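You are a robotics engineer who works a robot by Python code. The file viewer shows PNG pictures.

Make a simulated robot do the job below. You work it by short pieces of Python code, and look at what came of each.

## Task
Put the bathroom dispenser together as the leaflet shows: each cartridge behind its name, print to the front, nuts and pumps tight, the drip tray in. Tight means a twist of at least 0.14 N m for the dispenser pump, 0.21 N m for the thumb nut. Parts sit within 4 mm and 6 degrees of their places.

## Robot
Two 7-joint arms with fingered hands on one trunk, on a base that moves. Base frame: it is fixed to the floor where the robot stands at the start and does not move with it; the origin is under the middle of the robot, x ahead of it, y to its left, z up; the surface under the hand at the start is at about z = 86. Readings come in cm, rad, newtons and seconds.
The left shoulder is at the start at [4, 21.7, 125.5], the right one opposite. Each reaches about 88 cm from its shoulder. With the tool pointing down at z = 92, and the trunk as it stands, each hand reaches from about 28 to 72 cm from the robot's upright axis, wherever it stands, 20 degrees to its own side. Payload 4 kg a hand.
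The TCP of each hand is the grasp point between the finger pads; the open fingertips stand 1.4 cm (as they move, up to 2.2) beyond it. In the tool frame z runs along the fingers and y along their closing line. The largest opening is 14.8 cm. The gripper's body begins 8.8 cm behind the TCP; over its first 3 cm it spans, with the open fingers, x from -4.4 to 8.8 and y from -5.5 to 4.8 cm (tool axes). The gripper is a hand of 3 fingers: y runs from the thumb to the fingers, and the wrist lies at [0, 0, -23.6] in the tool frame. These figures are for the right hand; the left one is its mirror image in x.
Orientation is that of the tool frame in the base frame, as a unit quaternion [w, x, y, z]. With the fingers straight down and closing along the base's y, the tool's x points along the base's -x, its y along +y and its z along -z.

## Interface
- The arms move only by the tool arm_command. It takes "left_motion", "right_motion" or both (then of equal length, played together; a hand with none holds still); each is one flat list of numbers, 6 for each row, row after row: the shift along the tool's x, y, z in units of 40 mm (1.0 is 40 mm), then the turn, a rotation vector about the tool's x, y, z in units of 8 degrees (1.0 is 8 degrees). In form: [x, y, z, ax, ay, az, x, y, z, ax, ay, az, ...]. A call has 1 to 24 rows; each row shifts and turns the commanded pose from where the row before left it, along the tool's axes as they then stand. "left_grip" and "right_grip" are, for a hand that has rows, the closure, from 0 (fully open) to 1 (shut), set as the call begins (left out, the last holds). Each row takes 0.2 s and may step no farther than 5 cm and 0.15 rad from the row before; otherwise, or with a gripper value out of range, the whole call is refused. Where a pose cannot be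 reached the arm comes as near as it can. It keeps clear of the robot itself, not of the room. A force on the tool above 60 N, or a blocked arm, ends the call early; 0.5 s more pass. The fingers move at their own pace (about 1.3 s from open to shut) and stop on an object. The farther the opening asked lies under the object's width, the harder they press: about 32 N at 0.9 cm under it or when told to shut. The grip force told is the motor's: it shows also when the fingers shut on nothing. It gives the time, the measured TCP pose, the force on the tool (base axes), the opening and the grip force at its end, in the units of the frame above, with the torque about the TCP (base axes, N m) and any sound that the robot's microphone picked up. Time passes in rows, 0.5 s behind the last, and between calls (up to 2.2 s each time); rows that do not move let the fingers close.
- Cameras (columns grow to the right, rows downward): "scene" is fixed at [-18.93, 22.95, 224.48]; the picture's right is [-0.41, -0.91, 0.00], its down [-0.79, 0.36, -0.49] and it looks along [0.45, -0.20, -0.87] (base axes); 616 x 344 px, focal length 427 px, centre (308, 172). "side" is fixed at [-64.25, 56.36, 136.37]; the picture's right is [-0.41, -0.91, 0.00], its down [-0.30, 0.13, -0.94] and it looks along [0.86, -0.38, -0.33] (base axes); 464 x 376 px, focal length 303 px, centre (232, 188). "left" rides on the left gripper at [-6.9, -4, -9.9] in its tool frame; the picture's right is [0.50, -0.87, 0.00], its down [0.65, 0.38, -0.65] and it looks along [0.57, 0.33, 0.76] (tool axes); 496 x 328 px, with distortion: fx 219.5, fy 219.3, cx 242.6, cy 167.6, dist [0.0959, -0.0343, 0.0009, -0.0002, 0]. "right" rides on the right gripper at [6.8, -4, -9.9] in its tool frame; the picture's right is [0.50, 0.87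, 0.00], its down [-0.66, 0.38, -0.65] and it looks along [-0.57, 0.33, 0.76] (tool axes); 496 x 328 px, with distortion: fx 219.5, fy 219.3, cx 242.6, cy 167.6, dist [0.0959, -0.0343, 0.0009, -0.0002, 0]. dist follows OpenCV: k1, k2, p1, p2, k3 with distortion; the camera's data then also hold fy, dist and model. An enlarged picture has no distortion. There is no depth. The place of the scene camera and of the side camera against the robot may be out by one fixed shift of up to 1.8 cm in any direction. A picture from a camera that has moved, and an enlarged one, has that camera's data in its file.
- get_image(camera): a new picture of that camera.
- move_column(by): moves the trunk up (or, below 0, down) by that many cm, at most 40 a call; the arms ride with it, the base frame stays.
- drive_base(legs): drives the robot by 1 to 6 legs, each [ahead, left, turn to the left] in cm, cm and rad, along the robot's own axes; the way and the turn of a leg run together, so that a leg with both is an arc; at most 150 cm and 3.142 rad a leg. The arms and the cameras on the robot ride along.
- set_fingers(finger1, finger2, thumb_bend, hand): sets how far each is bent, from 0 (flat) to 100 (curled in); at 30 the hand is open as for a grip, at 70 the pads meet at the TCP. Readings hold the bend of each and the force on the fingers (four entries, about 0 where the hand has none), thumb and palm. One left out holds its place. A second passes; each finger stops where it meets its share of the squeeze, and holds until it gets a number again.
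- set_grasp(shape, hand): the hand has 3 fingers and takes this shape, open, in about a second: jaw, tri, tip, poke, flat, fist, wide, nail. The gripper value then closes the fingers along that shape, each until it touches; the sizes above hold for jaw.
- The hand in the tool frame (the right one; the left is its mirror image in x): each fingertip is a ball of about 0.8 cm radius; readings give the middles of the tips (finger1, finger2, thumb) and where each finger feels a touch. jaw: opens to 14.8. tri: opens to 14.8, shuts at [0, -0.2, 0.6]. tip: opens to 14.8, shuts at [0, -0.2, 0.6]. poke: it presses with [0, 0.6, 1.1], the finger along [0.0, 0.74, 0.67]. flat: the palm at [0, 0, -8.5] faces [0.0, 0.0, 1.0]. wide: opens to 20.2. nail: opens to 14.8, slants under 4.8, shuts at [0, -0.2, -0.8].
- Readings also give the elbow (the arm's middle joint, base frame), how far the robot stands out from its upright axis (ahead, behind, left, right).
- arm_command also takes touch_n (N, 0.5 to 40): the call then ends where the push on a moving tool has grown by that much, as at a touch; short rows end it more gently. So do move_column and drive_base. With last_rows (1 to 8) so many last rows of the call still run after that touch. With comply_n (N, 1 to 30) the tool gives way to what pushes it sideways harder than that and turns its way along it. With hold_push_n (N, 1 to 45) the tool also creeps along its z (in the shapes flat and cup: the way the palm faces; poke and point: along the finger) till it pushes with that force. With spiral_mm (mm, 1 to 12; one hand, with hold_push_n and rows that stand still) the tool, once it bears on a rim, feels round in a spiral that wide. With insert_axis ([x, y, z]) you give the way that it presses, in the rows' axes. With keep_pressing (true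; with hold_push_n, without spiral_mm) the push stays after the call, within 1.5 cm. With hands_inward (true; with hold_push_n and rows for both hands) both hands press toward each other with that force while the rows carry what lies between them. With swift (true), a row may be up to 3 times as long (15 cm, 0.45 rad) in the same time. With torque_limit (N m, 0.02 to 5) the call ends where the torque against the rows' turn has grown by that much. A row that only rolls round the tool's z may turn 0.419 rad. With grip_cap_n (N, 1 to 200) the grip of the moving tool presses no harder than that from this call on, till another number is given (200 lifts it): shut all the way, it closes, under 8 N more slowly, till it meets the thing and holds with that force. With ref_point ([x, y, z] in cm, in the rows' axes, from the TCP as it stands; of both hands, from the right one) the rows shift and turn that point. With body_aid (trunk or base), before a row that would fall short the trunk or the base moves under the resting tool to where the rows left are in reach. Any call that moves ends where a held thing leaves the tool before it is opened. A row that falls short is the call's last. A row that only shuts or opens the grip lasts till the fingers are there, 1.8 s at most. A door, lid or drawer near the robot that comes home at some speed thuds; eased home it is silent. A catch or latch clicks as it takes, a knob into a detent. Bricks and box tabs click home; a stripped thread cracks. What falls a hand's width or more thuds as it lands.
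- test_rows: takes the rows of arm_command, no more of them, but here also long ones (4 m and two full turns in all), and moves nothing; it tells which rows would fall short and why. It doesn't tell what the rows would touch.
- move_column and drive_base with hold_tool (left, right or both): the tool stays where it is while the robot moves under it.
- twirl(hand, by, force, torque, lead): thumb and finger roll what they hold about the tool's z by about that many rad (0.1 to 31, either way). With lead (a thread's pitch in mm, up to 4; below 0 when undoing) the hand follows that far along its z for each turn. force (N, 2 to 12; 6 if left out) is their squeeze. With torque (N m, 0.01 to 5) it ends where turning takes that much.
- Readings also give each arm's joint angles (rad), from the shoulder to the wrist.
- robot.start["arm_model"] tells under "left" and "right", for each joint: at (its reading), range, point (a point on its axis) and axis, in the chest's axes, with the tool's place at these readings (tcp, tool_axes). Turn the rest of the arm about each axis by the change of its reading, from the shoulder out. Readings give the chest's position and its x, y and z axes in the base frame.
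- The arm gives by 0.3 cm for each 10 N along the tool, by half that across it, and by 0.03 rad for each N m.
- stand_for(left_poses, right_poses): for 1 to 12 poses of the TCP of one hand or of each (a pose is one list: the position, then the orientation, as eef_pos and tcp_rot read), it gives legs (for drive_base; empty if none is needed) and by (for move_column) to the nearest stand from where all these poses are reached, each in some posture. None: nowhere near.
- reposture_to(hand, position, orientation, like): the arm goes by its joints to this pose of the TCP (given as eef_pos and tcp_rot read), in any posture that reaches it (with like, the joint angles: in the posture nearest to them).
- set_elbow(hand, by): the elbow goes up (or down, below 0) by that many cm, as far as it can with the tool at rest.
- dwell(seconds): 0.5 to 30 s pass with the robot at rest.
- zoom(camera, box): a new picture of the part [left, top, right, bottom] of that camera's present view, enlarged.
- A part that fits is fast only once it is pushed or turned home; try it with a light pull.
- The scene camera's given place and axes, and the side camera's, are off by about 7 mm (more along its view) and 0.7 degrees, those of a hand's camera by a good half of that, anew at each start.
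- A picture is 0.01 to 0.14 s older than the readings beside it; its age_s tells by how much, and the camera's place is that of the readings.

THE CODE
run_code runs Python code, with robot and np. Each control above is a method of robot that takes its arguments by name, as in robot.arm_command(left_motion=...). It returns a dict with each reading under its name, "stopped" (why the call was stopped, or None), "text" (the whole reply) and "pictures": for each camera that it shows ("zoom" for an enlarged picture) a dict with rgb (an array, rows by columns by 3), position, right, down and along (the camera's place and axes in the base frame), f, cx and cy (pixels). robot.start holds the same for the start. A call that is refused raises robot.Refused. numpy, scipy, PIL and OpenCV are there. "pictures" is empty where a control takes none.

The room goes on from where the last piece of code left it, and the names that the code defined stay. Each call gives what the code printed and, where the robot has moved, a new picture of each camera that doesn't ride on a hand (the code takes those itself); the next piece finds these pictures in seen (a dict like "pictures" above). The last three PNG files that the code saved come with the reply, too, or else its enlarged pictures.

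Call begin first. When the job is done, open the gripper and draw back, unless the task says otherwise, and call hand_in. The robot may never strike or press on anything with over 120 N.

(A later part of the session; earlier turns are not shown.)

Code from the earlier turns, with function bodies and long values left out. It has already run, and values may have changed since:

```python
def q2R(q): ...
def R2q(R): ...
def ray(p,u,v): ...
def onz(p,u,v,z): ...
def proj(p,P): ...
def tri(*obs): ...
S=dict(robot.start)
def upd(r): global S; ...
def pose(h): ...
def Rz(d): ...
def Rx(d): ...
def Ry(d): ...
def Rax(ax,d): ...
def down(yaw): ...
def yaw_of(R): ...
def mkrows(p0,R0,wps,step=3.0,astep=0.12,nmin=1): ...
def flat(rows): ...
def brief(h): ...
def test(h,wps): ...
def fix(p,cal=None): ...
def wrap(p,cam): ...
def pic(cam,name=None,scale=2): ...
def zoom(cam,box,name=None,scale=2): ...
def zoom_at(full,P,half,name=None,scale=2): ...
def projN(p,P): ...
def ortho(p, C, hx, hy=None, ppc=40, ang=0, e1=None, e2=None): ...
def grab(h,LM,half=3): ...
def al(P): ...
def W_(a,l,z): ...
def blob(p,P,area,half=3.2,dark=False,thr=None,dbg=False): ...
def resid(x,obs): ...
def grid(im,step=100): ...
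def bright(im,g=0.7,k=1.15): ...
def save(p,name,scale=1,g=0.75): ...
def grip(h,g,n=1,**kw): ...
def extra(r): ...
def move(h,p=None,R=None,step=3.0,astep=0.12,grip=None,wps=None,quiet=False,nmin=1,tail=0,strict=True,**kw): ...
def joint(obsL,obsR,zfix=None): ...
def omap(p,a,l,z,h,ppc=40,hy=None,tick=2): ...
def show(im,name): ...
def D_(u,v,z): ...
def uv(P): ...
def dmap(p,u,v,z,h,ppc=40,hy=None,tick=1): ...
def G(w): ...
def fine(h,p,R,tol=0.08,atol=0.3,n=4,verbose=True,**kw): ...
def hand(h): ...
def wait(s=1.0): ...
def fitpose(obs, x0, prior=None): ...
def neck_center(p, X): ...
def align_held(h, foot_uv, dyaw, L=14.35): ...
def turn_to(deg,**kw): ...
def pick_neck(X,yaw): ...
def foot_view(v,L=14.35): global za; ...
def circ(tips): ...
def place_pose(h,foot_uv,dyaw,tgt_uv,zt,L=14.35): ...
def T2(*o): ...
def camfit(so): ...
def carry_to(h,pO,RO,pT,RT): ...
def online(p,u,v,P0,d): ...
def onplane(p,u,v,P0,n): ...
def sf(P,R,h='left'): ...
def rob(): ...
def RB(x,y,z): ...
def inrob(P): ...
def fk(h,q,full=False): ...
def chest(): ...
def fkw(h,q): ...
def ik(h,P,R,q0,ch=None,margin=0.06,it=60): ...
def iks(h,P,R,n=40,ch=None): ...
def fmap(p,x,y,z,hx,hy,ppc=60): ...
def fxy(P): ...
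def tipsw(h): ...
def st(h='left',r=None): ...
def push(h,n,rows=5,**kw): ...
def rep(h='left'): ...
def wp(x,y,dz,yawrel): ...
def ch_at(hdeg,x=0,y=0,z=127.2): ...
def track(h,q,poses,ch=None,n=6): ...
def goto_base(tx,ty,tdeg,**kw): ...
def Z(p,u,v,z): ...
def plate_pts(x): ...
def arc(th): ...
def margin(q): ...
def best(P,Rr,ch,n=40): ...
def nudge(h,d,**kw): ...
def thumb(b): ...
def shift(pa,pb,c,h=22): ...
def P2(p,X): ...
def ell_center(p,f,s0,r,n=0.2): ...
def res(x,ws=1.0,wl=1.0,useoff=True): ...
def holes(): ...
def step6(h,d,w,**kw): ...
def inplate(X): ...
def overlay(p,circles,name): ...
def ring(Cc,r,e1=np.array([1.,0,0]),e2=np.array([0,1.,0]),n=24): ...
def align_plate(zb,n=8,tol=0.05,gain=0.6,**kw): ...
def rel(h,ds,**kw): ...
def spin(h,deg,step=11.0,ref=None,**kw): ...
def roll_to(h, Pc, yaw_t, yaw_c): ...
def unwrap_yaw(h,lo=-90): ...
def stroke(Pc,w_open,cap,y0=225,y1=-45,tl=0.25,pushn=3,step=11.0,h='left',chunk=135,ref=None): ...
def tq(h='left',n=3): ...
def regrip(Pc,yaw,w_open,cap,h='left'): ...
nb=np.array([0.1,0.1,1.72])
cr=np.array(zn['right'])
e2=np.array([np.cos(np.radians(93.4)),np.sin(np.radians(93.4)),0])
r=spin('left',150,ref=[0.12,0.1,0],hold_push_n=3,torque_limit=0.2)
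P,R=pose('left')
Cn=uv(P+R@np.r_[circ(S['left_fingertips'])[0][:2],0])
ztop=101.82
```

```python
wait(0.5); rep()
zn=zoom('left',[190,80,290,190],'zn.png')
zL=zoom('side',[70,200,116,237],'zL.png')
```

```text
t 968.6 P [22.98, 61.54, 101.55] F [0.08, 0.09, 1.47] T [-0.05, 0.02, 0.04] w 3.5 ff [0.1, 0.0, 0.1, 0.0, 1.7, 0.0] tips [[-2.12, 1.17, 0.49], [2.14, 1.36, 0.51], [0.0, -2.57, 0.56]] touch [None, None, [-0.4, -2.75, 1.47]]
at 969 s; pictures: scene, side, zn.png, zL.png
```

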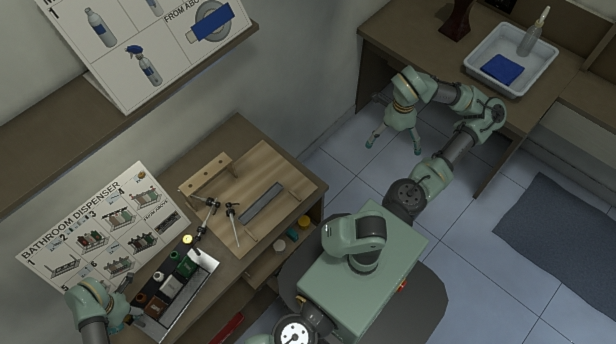

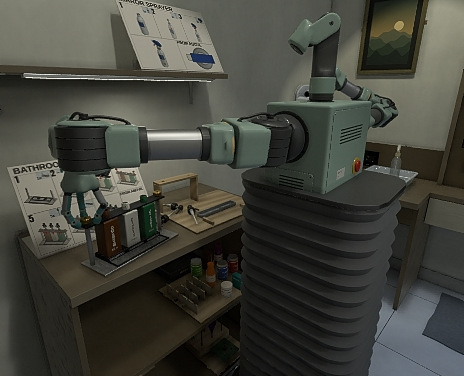

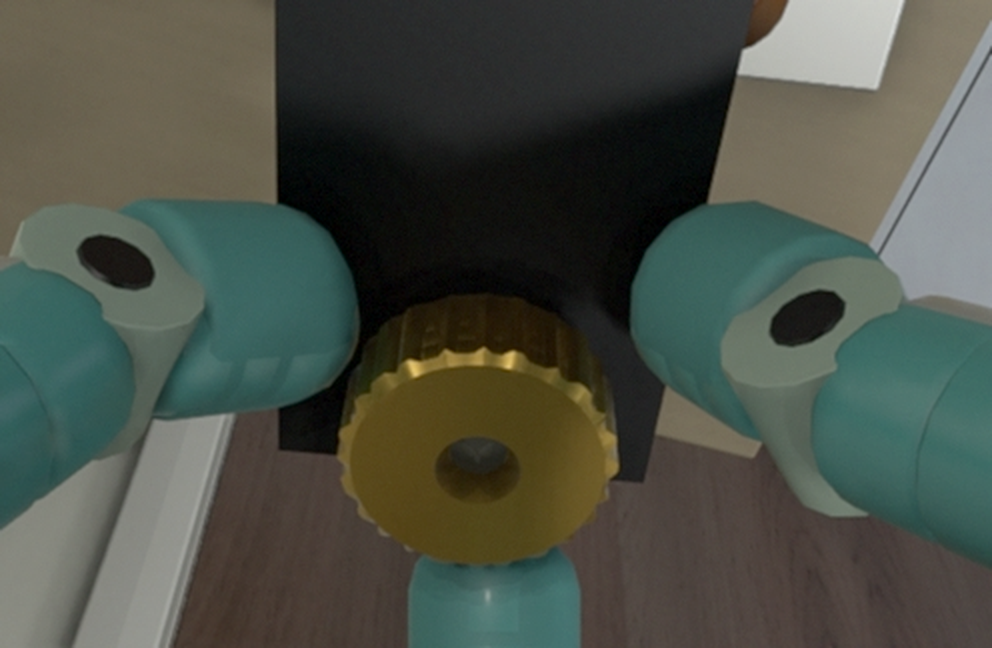

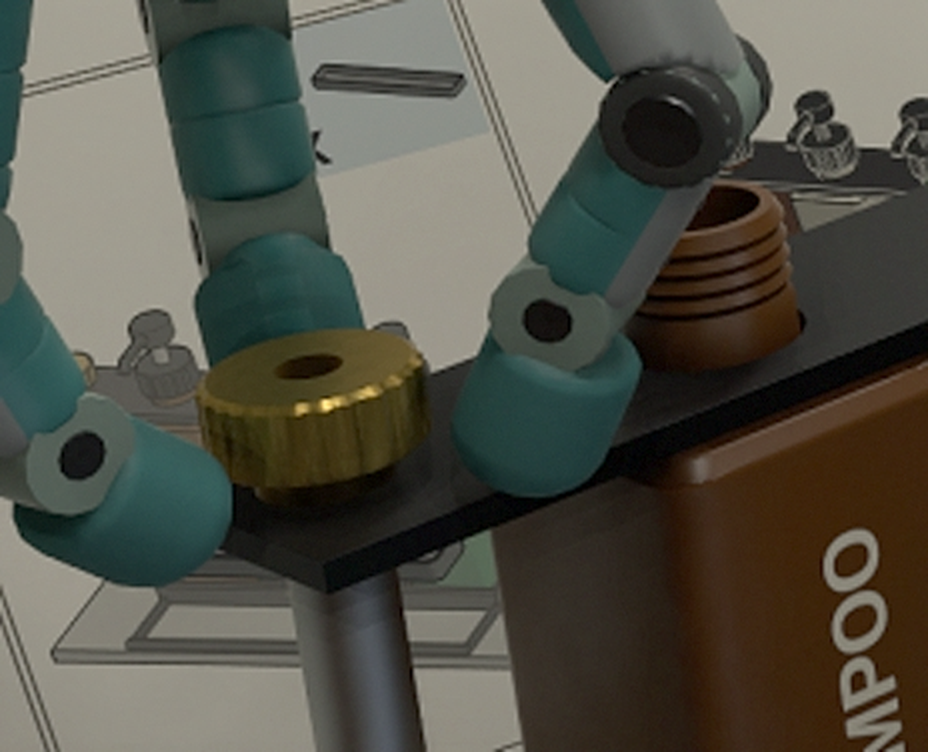

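```python
r=rel('left',[np.array([0,0,0.1])]*2+[np.zeros(3)])
def stroke2(Pc,w_open,cap,y0,y1,tl,step=9.0,h='left',lead=0.125,chunk=90):
    c=regrip(Pc,y0,w_open,cap,h)
    y=y0
    while y>y1+1:
        d=min(chunk,y-y1)
        n=int(np.ceil(d/step)); rows=[0.0,0.0,lead*d/360/n/4.0,0.0,0.0,d/n/8.0]*n
        r=robot.arm_command(**{h+'_motion':rows},ref_point=[float(c[0]),float(c[1]),0.0],torque_limit=tl); upd(r); y-=d
        P,R=pose(h)
        print('  yaw %.1f'%yaw_of(R),'uvz',np.round(uv(P),2),'F',S[h+'_force'],'T',S[h+'_ft_torque'],'ff',S[h+'_finger forces'],r['stopped'],r.get('heard'))
        if r['stopped'] or min(S[h+'_finger forces'][i] for i in (0,1,4))<3: return False
    return True
for k in range(3):
    if not stroke2(D_(0.05,13.55,101.78),3.5,14,250,-20,0.17): break
wait(0.5); rep()
zn=zoom('left',[190,80,290,190],'zn.png')
zL=zoom('side',[70,200,116,237],'zL.png')
```

```text
rel None None
gripped [  0.17  13.57 101.67] F [0.68, -1.37, -0.25] T [0.03, 0.0, -0.04] ff [7.9, 8.3, 0.0, 0.1, 7.2, 0.1] tips [[-1.66, 0.87, 0.47], [1.52, 0.89, 0.53], [0.03, -1.95, 0.48]] c [-0.06 -0.09  0.49] 1.86
  yaw 160.1 uvz [  0.14  13.6  101.68] F [1.1, -0.1, -0.6] T [-0.01, 0.03, 0.0] ff [7.0, 9.5, 0.0, 0.1, 7.9, 0.0] None None
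  yaw 70.0 uvz [  0.09  13.57 101.72] F [5.2, -1.9, -0.2] T [-0.01, -0.06, -0.01] ff [9.9, 10.9, 0.0, 0.0, 12.9, 0.0] None None
  yaw -20.1 uvz [  0.11  13.5  101.69] F [3.6, -2.4, 0.1] T [-0.05, -0.04, 0.05] ff [12.0, 11.2, 0.1, 0.0, 12.0, 0.0] None None
gripped [  0.11  13.4  101.68] F [0.48, -0.46, -0.06] T [-0.02, 0.0, 0.0] ff [8.7, 8.8, 0.0, 0.1, 7.2, 0.1] tips [[-1.57, 0.86, 0.47], [1.48, 0.82, 0.52], [0.06, -2.08, 0.57]] c [-0.06 -0.22  0.52] 1.86
  yaw 159.5 uvz [ -0.18  13.51 101.66] F [1.8, 1.7, 0.4] T [0.04, -0.01, 0.05] ff [10.6, 12.1, 0.0, 0.0, 11.7, 0.0] None None
  yaw 69.7 uvz [ -0.19  13.75 101.76] F [5.3, -0.1, -0.9] T [0.01, -0.03, 0.03] ff [12.3, 11.1, 0.1, 0.0, 10.6, 0.1] None None
  yaw 8.8 uvz [  0.48  13.79 101.91] F [5.8, 1.6, -0.6] T [0.08, 0.02, 0.02] ff [4.6, 13.5, 0.0, 0.1, 15.1, 0.0] stopped in row 8 (left hand): the torque grew by the amount asked; the commanded pose is now the measured one None
t 1012.0 P [23.31, 62.09, 101.9] F [3.98, 1.5, -0.42] T [0.06, 0.01, -0.06] w 2.55 ff [4.5, 16.1, 0.0, 0.0, 14.7, 0.0] tips [[-1.41, 0.1, 0.28], [1.12, 1.21, 0.34], [-0.01, -2.21, 0.52]] touch [[-0.8, 0.01, 0.34], [0.87, 0.73, 0.44], [0.11, -1.64, 0.46]]
at 1012 s; pictures: scene, side, zn.png, zL.png
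```

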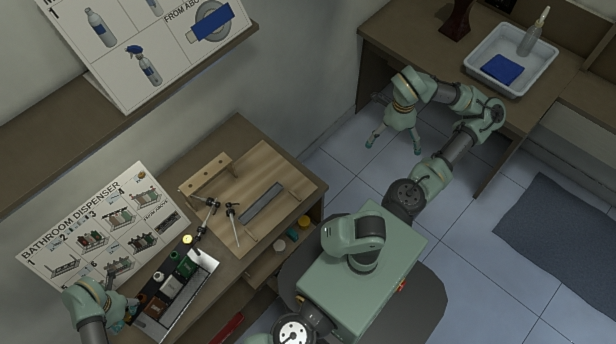

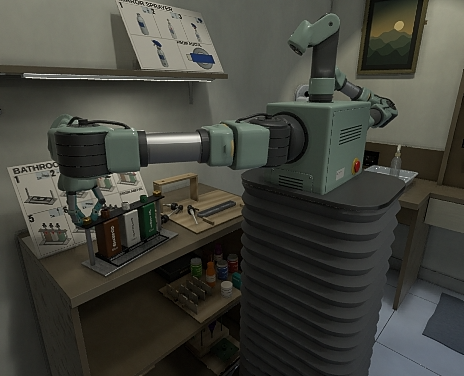

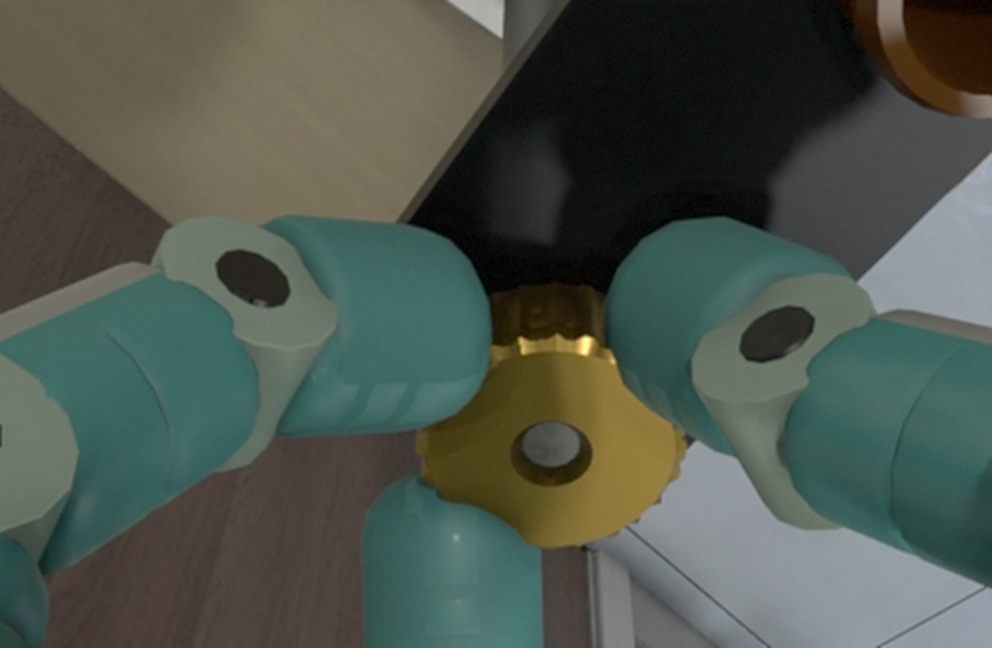

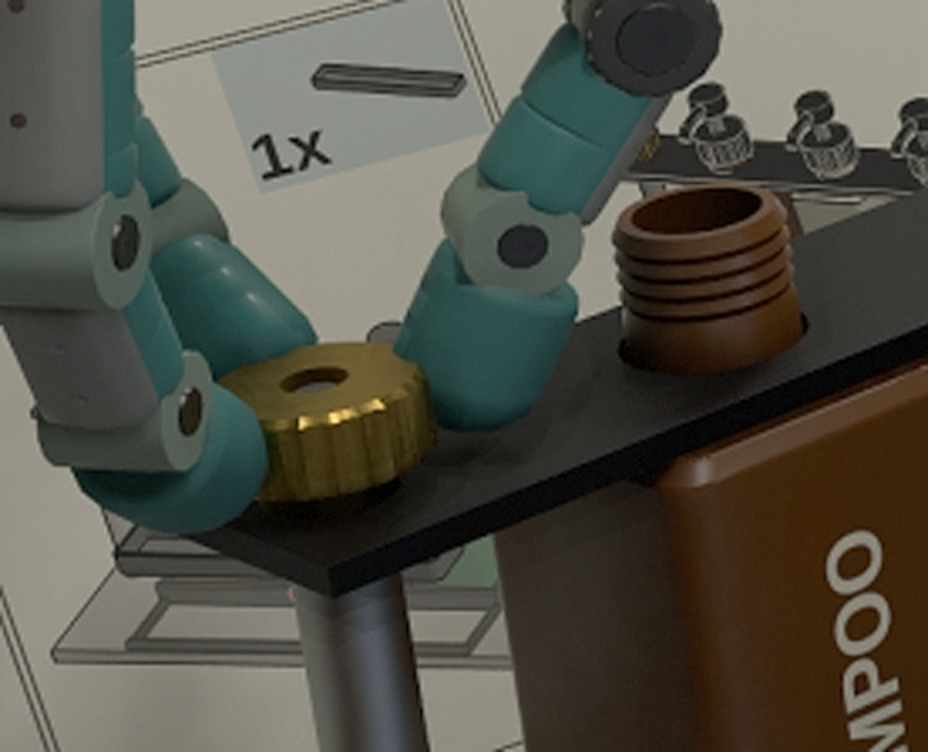

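```python
def tighten(c,target,h='left',maxdeg=30,d=2.0):
    t0=np.array(S[h+'_fingertips']); Ts=[]
    for i in range(int(maxdeg/d)):
        r=robot.arm_command(**{h+'_motion':[0.0,0.0,0.0,0.0,0.0,d/8.0]+[0.0]*12},ref_point=[float(c[0]),float(c[1]),0.0]); upd(r)
        t1=S[h+'_ft_torque'][2]; wait(0.5); t=(t1+S[h+'_ft_torque'][2])/2; Ts.append(t)
        tp=np.array(S[h+'_fingertips']); ff=[S[h+'_finger forces'][k] for k in (0,1,4)]
        print('  yaw %.1f T %.3f'%(yaw_of(pose(h)[1]),t),'F',S[h+'_mean force'],'ff',ff,'dtips',np.round(np.linalg.norm(tp-t0,axis=1),2),'z',S[h+'_eef_pos'][2],r.get('heard'))
        if t>=target: return 'done',Ts
        if np.linalg.norm(tp-t0,axis=1).max()>0.55 or min(ff)<0.5*max(ff) or np.hypot(*S[h+'_mean force'][:2])>7: return 'slip',Ts
    return 'more',Ts
grip('left',G(3.6),3)
c=regrip(D_(0.02,13.5,101.62),150,3.6,26)
za=zoom('left',[205,115,275,185],'za.png')
print(tighten(c,0.28))
zb=zoom('left',[205,115,275,185],'zb.png')
zL=zoom('side',[70,200,116,237],'zL.png')
```

```text
gripped [  0.08  13.58 101.56] F [-1.6, 0.46, -0.18] T [-0.03, 0.07, -0.02] ff [17.1, 18.7, 0.1, 0.0, 16.3, 0.0] tips [[-1.58, 0.89, 0.6], [1.57, 0.88, 0.67], [-0.04, -1.81, 0.51]] c [-0.01 -0.    0.59] 1.81
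  yaw 148.2 T 0.005 F [-2.28, 0.54, 0.19] ff [22.6, 25.3, 22.3] dtips [0.11 0.11 0.17] z 101.54 None
  yaw 146.2 T 0.050 F [-3.56, 0.47, 0.69] ff [22.7, 26.3, 22.3] dtips [0.25 0.05 0.11] z 101.64 None
  yaw 144.3 T 0.120 F [-3.19, 2.42, 0.13] ff [22.2, 27.4, 23.9] dtips [0.25 0.18 0.11] z 101.64 None
  yaw 142.7 T 0.190 F [-2.79, 2.4, 0.06] ff [21.7, 27.8, 24.4] dtips [0.25 0.18 0.11] z 101.65 None
  yaw 140.5 T 0.225 F [-3.19, 2.05, -0.19] ff [22.8, 27.8, 24.5] dtips [0.25 0.18 0.11] z 101.63 None
  yaw 138.4 T 0.255 F [-2.39, 0.7, 0.05] ff [22.5, 28.2, 23.9] dtips [0.25 0.08 0.11] z 101.62 None
  yaw 136.5 T 0.285 F [-0.5, 2.19, -0.43] ff [21.4, 27.5, 24.8] dtips [0.03 0.19 0.11] z 101.63 None
('done', [0.005, 0.05, 0.12, 0.19, 0.225, 0.255, 0.28500000000000003])
at 1033 s; pictures: scene, side, za.png, zb.png, zL.png
```

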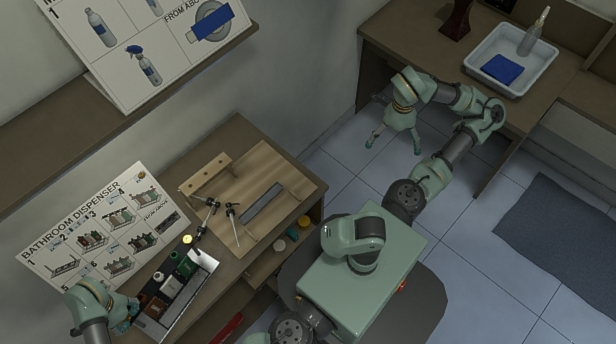

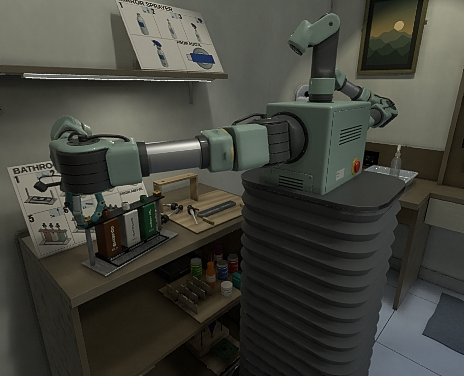

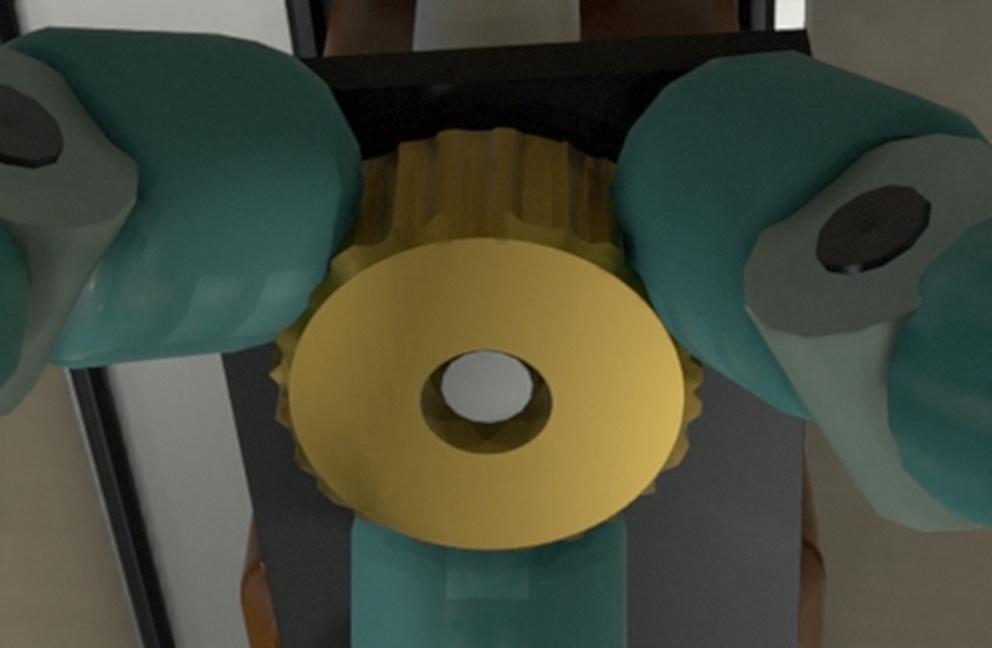

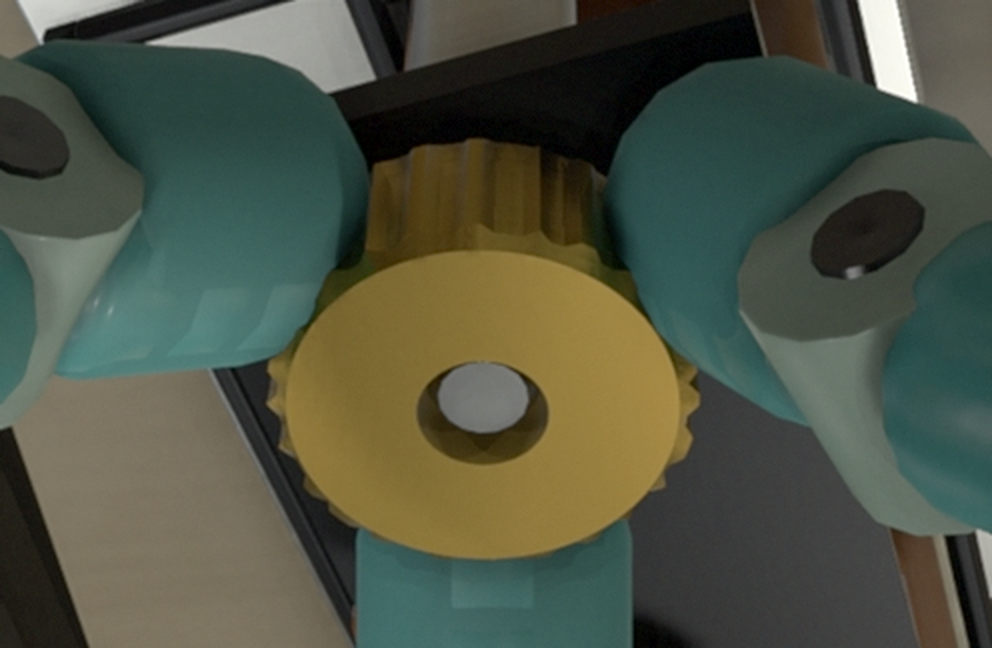

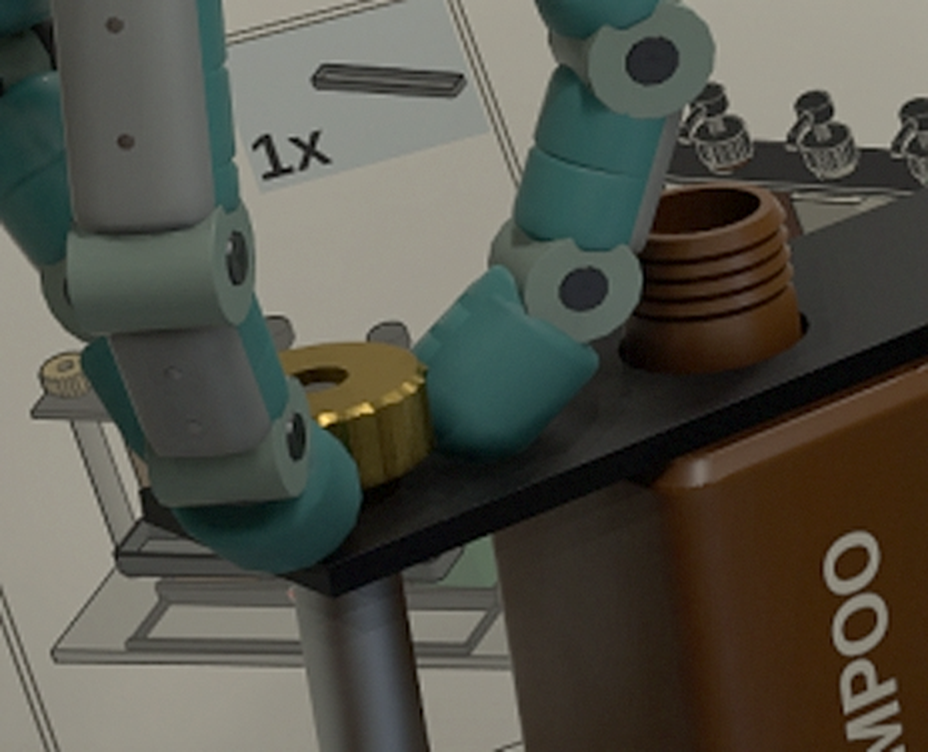

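```python
print(tighten(c,0.32,maxdeg=8))
print('mean',tq(n=4))
grip('left',G(3.8),3)
P,R=pose('left')
r=move('left',P+[0,0,6],R,step=0.8,touch_n=4)
Rs=down(150)
r=move('left',wps=[(D_(-0.3,-13.45,108),Rs),(D_(-0.3,-13.45,104.8),Rs)],step=2.5)
zn=zoom('left',[190,80,290,190],'zn.png')
show(dmap(zn,-0.3,-13.45,101.72,2.5,ppc=150),'m.png')
zR=zoom('side',[130,176,176,213],'zR.png')
```

```text
yaw 134.4 T 0.285 F [-0.72, 0.72, 0.06] ff [22.3, 28.1, 23.4] dtips [0. 0. 0.] z 101.47 None
  yaw 132.7 T 0.280 F [0.12, 2.03, -0.37] ff [22.4, 27.8, 23.4] dtips [0. 0. 0.] z 101.49 None
  yaw 130.5 T 0.255 F [1.08, 2.15, -0.23] ff [24.5, 26.2, 21.9] dtips [0.16 0.21 0.  ] z 101.55 None
  yaw 128.2 T 0.130 F [2.04, -1.14, -0.18] ff [26.7, 24.0, 19.3] dtips [0.18 0.28 0.15] z 101.55 None
('more', [0.28500000000000003, 0.28, 0.255, 0.13])
mean 0.14750000000000002
left t 1047.2 p [ 23.1   61.58 107.54] yaw 127.8 tilt 0.4 F [0.6, -0.4, 0.7] T [0.0, 0.03, 0.05] w 3.83 ff 0.0 q [1.607, 1.171, -1.417, 1.587, -2.332, 2.199, -0.143] elb [-4.09, 57.62, 126.16] stop None
left t 1051.1 p [ 37.85  39.15 104.99] yaw 150.2 tilt 0.3 F [-0.1, 0.0, -0.2] T [0.03, 0.01, 0.0] w 3.83 ff 0.1 q [1.459, 0.654, -1.283, 1.737, -2.449, 2.262, 0.85] elb [13.26, 52.38, 122.38] stop None
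at 1051 s; pictures: scene, side, zn.png, m.png, zR.png
```

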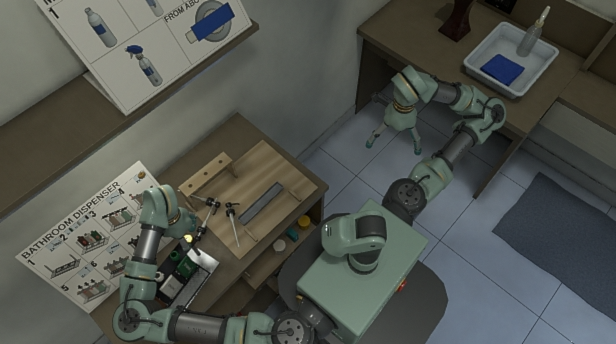

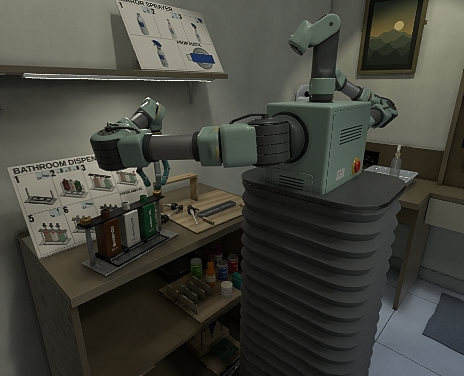

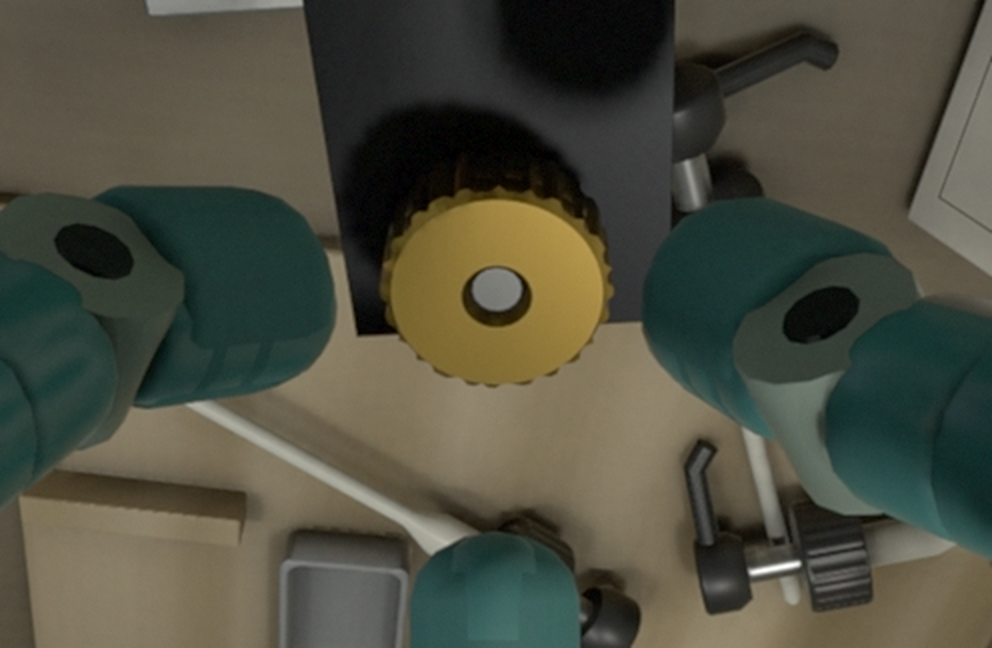

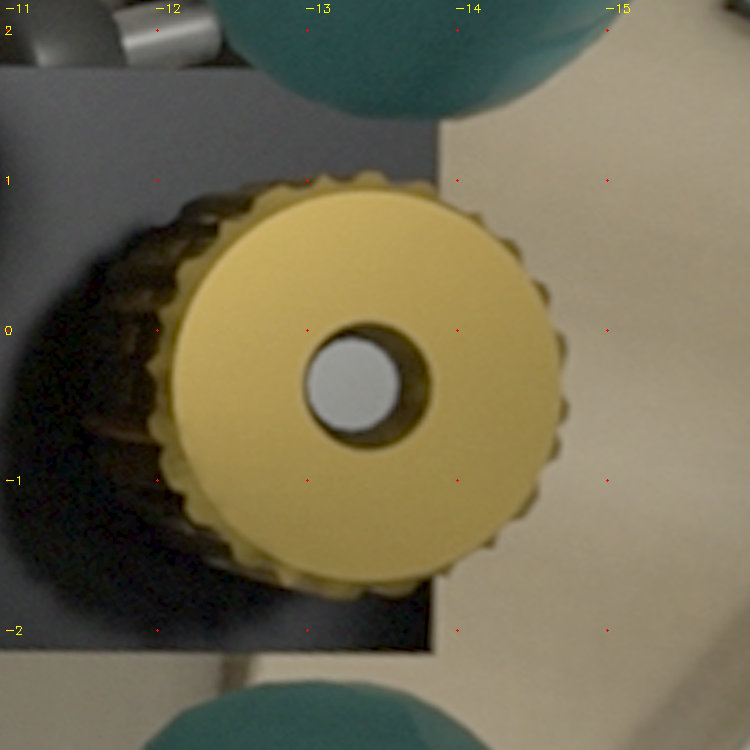

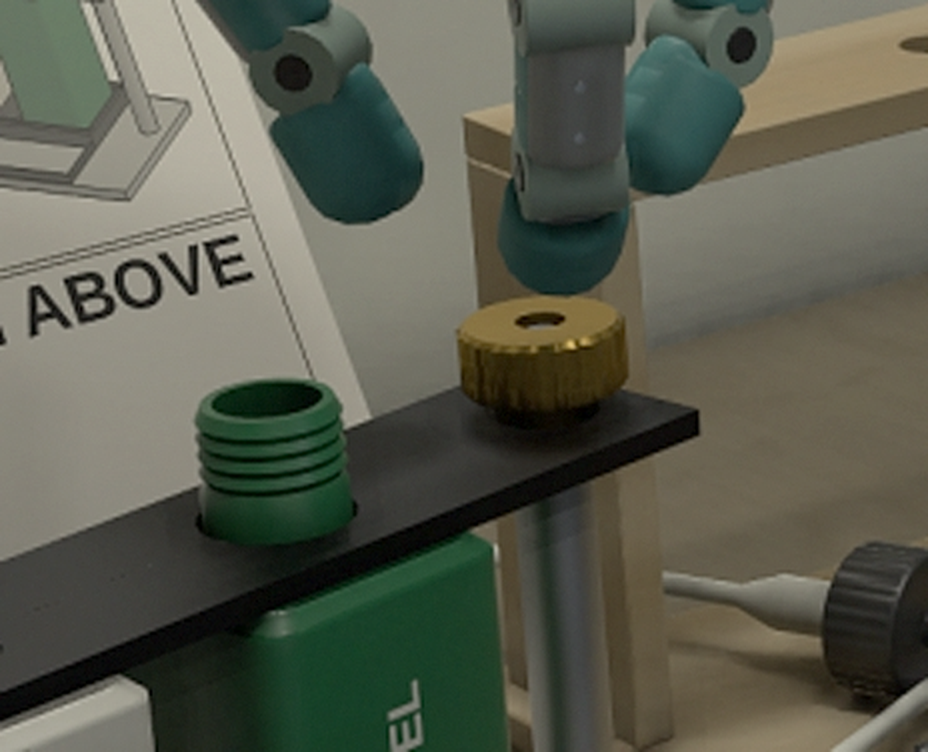

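```python
print('last heard:',S.get('heard'))
_upd=upd
def upd(r):
    if r.get('heard'): print('  !! HEARD',r['heard'])
    return _upd(r)
from scipy.ndimage import map_coordinates
def knurl(p,Cw,rad=1.36,arc=None):
    g=p['rgb'].astype(float); g=g[...,0]-g[...,2]
    a=np.linspace(0,2*np.pi,720,endpoint=False)
    pts=np.array([np.array(proj(p,Cw+rad*np.array([np.cos(t),np.sin(t),0]))).ravel()[:2] for t in a])
    v=map_coordinates(g,[pts[:,1],pts[:,0]],order=1); v=v-np.convolve(np.r_[v[-15:],v,v[:15]],np.ones(31)/31,'valid')
    F=np.fft.rfft(v); k=np.argmax(abs(F[14:40]))+14
    return k,round(np.degrees(-np.angle(F[24]))/24,2),round(abs(F[24])/360,2)
NR=D_(-0.37,-13.4,101.72)
print(knurl(zn,NR-[0,0,0.08]))
Pv=pose('left')[0].copy()
r=move('left',D_(-0.37,-13.42,101.65),Rs,step=0.4,touch_n=3,strict=False); assert not r['stopped']
c=regrip(D_(-0.37,-13.42,101.62),150,3.7,30)
za=zoom('left',[205,115,275,185],'za.png')
print(tighten(c,0.29,maxdeg=18))
zb=zoom('left',[205,115,275,185],'zb.png')
grip('left',G(3.8),3)
r=move('left',Pv,Rs,step=0.5,touch_n=4); fine('left',Pv,Rs,n=2)
zn=zoom('left',[190,80,290,190])
show(dmap(zn,-0.3,-13.45,101.72,2.5,ppc=150),'m.png')
print(knurl(zn,NR-[0,0,0.08]))
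```

```text
last heard: thud
(np.int64(24), np.float64(-0.38), np.float64(3.57))
left t 1053.4 p [ 37.94  39.24 101.6 ] yaw 149.6 tilt 0.1 F [1.2, -0.9, 0.1] T [-0.02, 0.01, -0.02] w 3.83 ff 0.0 q [1.391, 0.654, -1.285, 1.73, -2.463, 2.201, 0.862] elb [13.44, 52.19, 120.34] stop None
gripped [ -0.45 -13.56 101.44] F [-1.7, -0.86, 0.44] T [0.0, 0.06, 0.02] ff [27.6, 24.2, 0.0, 0.0, 27.2, 0.1] tips [[-1.43, 1.0, 0.66], [1.35, 0.95, 0.36], [-0.02, -1.88, 0.49]] c [-0.06 -0.11  0.5 ] 1.77
  yaw 148.3 T 0.120 F [-2.7, -0.12, -0.12] ff [27.8, 25.1, 28.7] dtips [0.07 0.   0.  ] z 101.44 None
  yaw 146.3 T 0.175 F [-2.76, -0.62, -0.15] ff [28.4, 26.1, 30.9] dtips [0.15 0.18 0.  ] z 101.42 None
  yaw 144.8 T 0.235 F [-2.63, -0.97, -0.45] ff [28.9, 25.5, 31.7] dtips [0.15 0.24 0.  ] z 101.52 None
  yaw 142.9 T 0.345 F [-2.78, -0.87, -0.34] ff [29.1, 25.7, 32.8] dtips [0.15 0.29 0.  ] z 101.52 None
('done', [0.12, 0.175, 0.235, 0.345])
left t 1067.5 p [ 37.9   38.99 105.02] yaw 149.5 tilt 0.3 F [0.2, -0.4, -0.4] T [-0.02, 0.02, 0.01] w 3.97 ff 0.0 q [1.471, 0.649, -1.297, 1.731, -2.431, 2.251, 0.848] elb [13.57, 52.3, 122.99] stop None
fine 1 err [ 0.16 -0.03  0.02] ang 0.27 F [0.8, -0.1, 0.5]
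(np.int64(23), np.float64(-2.32), np.float64(1.75))
at 1069 s; pictures: scene, side, za.png, zb.png, m.png
```

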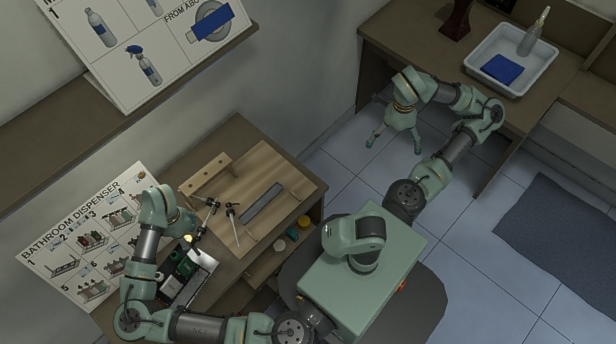

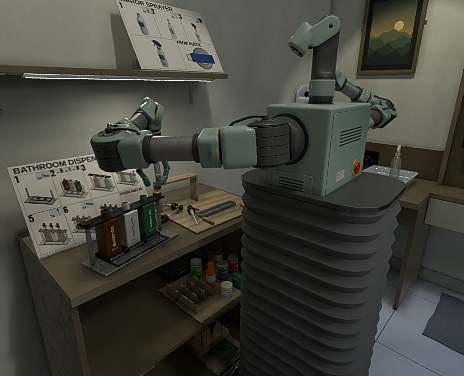

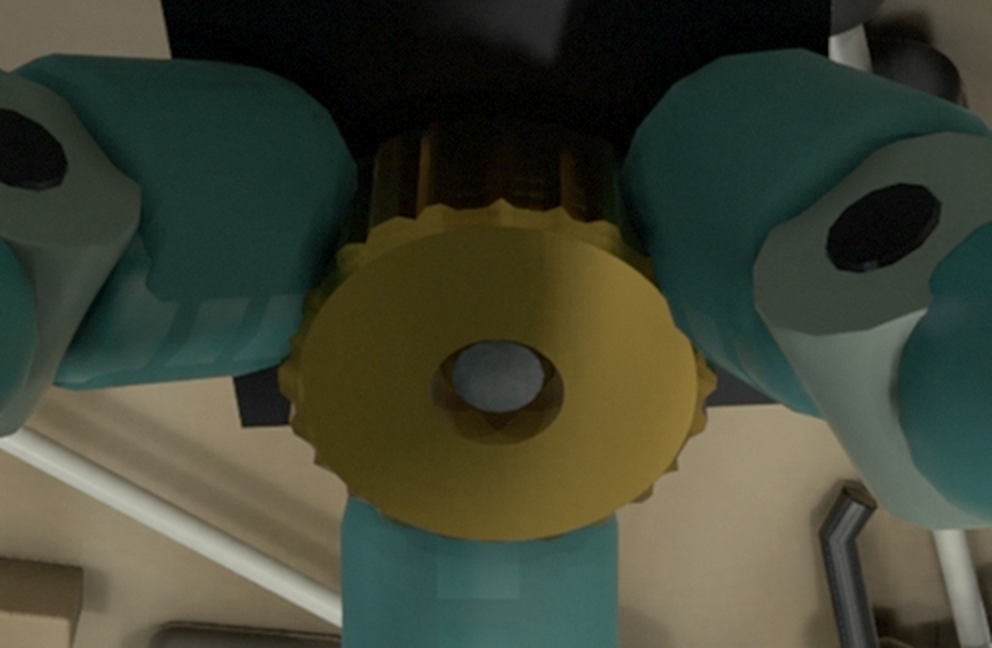

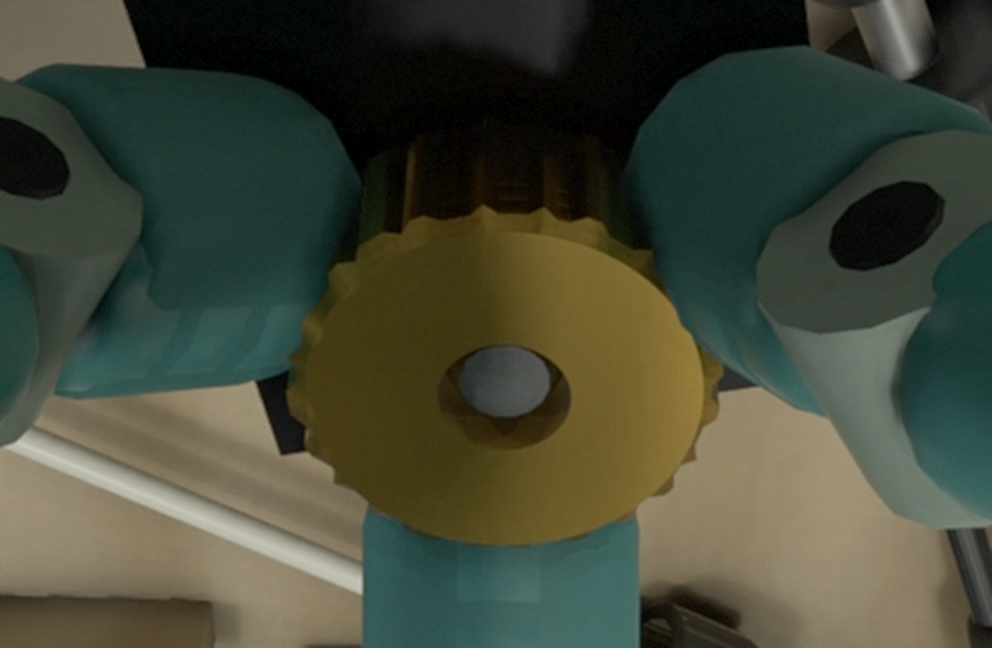

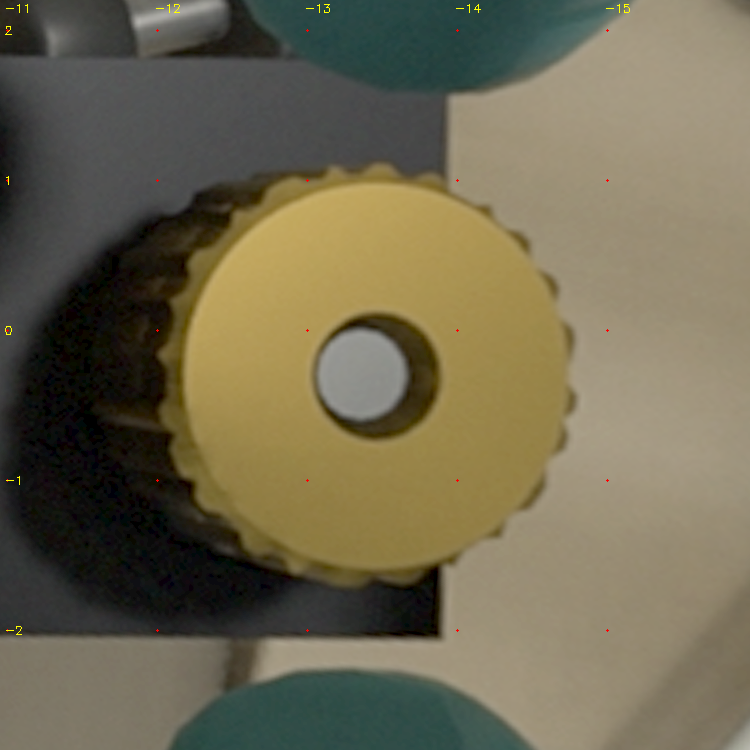

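```python
r=move('left',wps=[(D_(-0.3,-13.45,108),Rs),(D_(0,13.5,108),Rs),(D_(0,13.5,104.8),Rs)],step=2.5)
fine('left',D_(0,13.5,104.8),Rs,n=2)
zn=zoom('left',[190,80,290,190])
show(dmap(zn,0,13.5,101.72,2.5,ppc=150),'m0.png')
Pv=pose('left')[0].copy()
r=move('left',D_(0.0,13.5,101.7),Rs,step=0.4,touch_n=3,strict=False); assert not r['stopped']
c=regrip(D_(0.0,13.5,101.62),150,3.7,31)
print(tighten(c,0.31,maxdeg=16))
grip('left',G(3.8),3)
r=move('left',Pv,Rs,step=0.5,touch_n=4); fine('left',Pv,Rs,n=2)
zn=zoom('left',[190,80,290,190])
show(dmap(zn,0,13.5,101.72,2.5,ppc=150),'m.png')
zL=zoom('side',[70,200,116,237],'zL.png')
```

```text
left t 1073.0 p [ 22.96  61.5  105.13] yaw 150.2 tilt 0.4 F [0.1, 0.9, -0.1] T [0.0, 0.01, 0.0] w 3.97 ff 0.1 q [1.538, 1.182, -1.389, 1.604, -2.325, 2.14, 0.284] elb [-4.54, 57.67, 124.7] stop None
fine 1 err [ 0.067 -0.069 -0.05 ] ang 0.23 F [-0.7, -0.3, 0.1]
left t 1076.7 p [ 22.96  61.77 101.55] yaw 150.2 tilt 0.3 F [0.0, 0.1, 0.4] T [0.02, 0.01, -0.03] w 3.97 ff 0.0 q [1.44, 1.182, -1.365, 1.597, -2.297, 2.032, 0.332] elb [-4.9, 57.68, 122.89] stop None
gripped [  0.05  13.27 101.6 ] F [0.94, -1.75, -0.03] T [-0.01, -0.01, 0.04] ff [24.5, 25.4, 0.0, 0.1, 27.5, 0.0] tips [[-1.66, 1.09, 0.51], [1.36, 0.7, 0.56], [-0.01, -1.78, 0.43]] c [-0.27 -0.02  0.5 ] 1.78
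  yaw 148.2 T 0.045 F [0.98, -3.21, -0.02] ff [26.9, 29.9, 32.0] dtips [0.13 0.   0.06] z 101.59 None
  yaw 146.3 T 0.110 F [-0.77, -3.28, -0.1] ff [26.9, 29.8, 32.7] dtips [0.13 0.1  0.06] z 101.4 None
  yaw 144.3 T 0.160 F [-0.82, -3.09, -0.23] ff [27.4, 29.3, 33.6] dtips [0.13 0.06 0.06] z 101.4 None
  yaw 142.7 T 0.260 F [-2.36, -3.15, 0.04] ff [28.6, 27.4, 33.8] dtips [0.13 0.06 0.06] z 101.41 None
  yaw 140.6 T 0.275 F [-0.26, -1.89, -0.22] ff [29.3, 25.0, 34.3] dtips [0.17 0.14 0.06] z 101.55 None
  yaw 138.8 T 0.320 F [-0.75, -3.08, 0.06] ff [28.6, 25.6, 35.4] dtips [0.17 0.06 0.25] z 101.55 None
('done', [0.045000000000000005, 0.11, 0.16, 0.26, 0.275, 0.32])
left t 1095.2 p [ 23.12  61.55 104.58] yaw 149.7 tilt 0.1 F [-0.3, 0.5, 1.3] T [0.01, -0.01, -0.01] w 3.86 ff 0.0 q [1.518, 1.178, -1.379, 1.593, -2.314, 2.122, 0.279] elb [-4.56, 57.9, 124.44] stop None
fine 1 err [-0.03  0.05  0.01] ang 0.31 F [-0.1, 0.3, -0.1]
at 1096 s; pictures: scene, side, m0.png, m.png, zL.png
```

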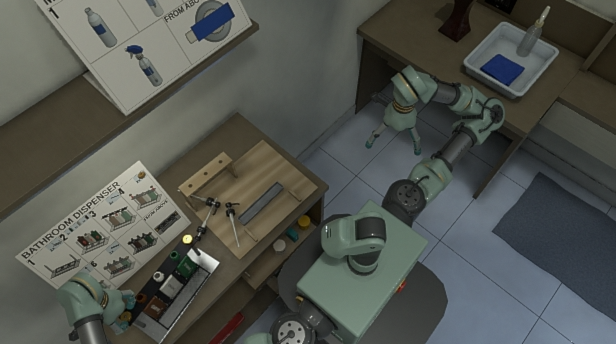

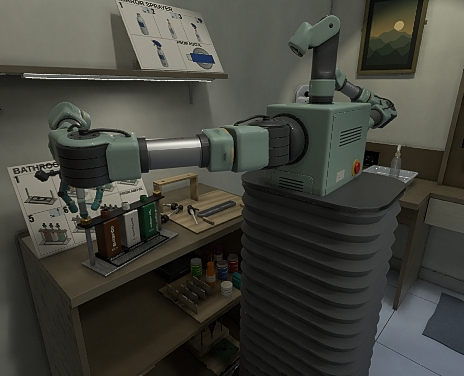

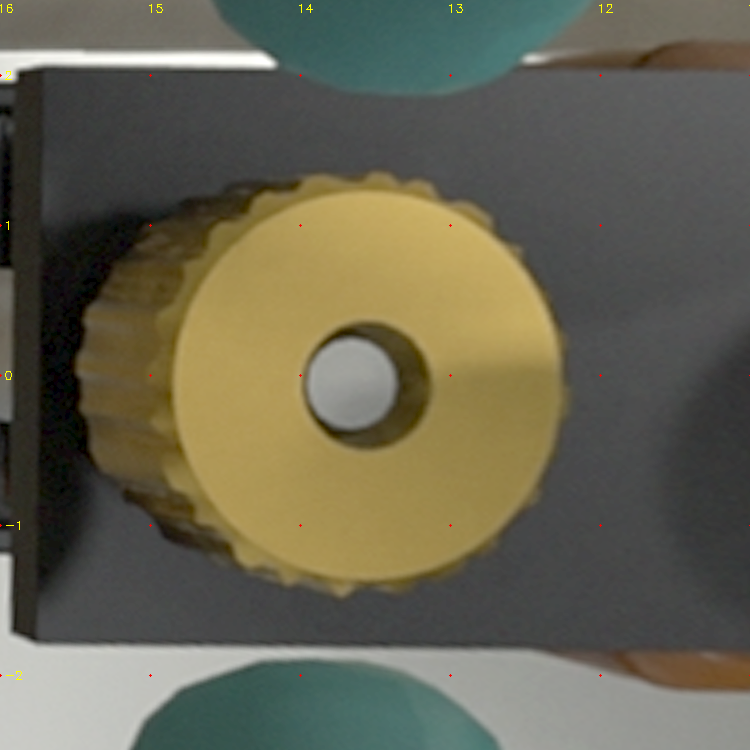

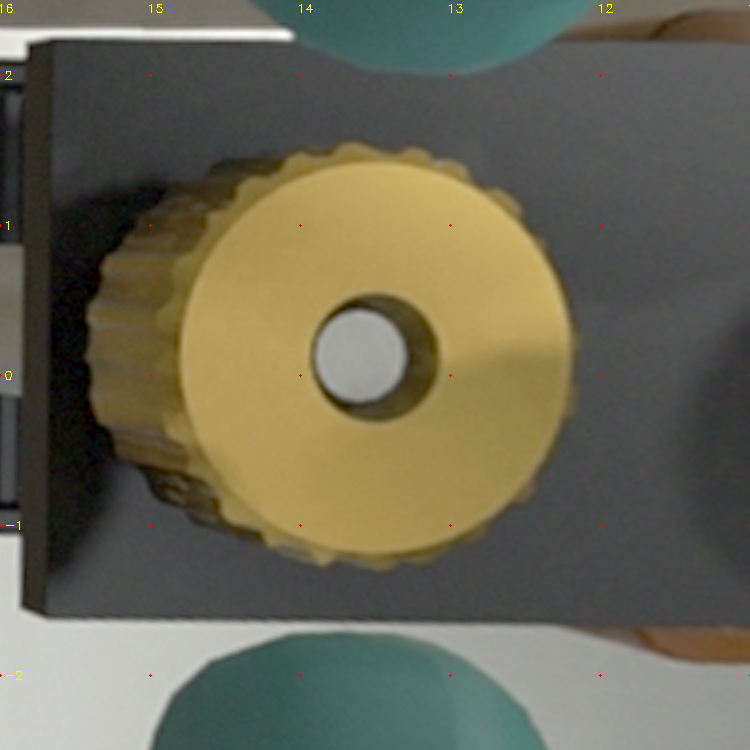

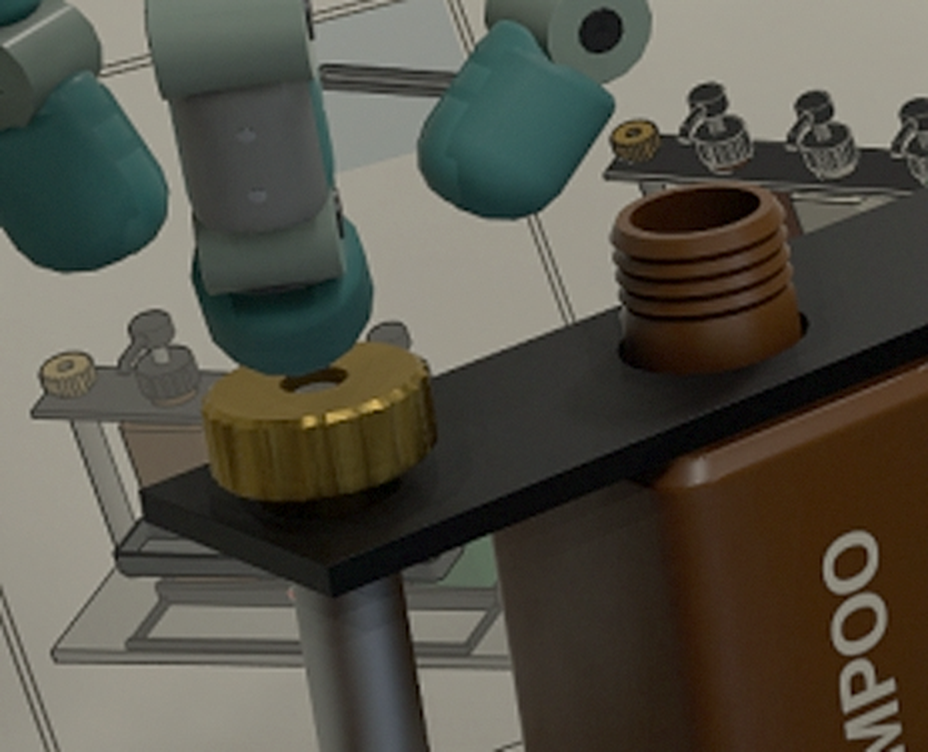

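```python
r=move('left',wps=[(D_(0,13.5,110),Rs),(D_(-3,-4,112),down(125))],step=3)
r=robot.set_grasp(shape='jaw',hand='left'); upd(r)
r=turn_to(13)
r=move('left',W_(50,3,107),down(112),step=3)
fine('left',W_(50,3,106),down(112),n=1)
pA=pic('left','l3.png',2)
zA=zoom('left',[130,0,400,180])
show(omap(zA,53,6,88.42,10,ppc=45,hy=11),'m.png')
zs2=zoom('side',[155,185,225,240],'zs.png')
```

```text
left t 1098.8 p [ 30.53  45.13 111.95] yaw 124.7 tilt 0.2 F [-0.1, 0.0, -0.1] T [-0.02, -0.06, 0.0] w 3.86 ff 0.0 q [1.66, 0.892, -1.342, 1.836, -2.302, 2.335, 0.265] elb [5.8, 55.63, 127.82] stop None
[] None [0.49, -0.35, 0.232]
left t 1103.0 p [ 45.21  21.51 107.04] yaw 112.0 tilt 0.4 F [0.1, -0.4, 0.5] T [0.04, 0.0, 0.01] w 14.79 ff 0.0 q [1.538, 0.478, -1.332, 1.758, -2.375, 2.262, 0.613] elb [28.56, 43.4, 124.58] stop None
fine 0 err [0.055 0.038 0.11 ] ang 0.41 F [0.1, -0.4, -0.2]
at 1104 s; pictures: scene, side, l3.png, m.png, zs.png
```

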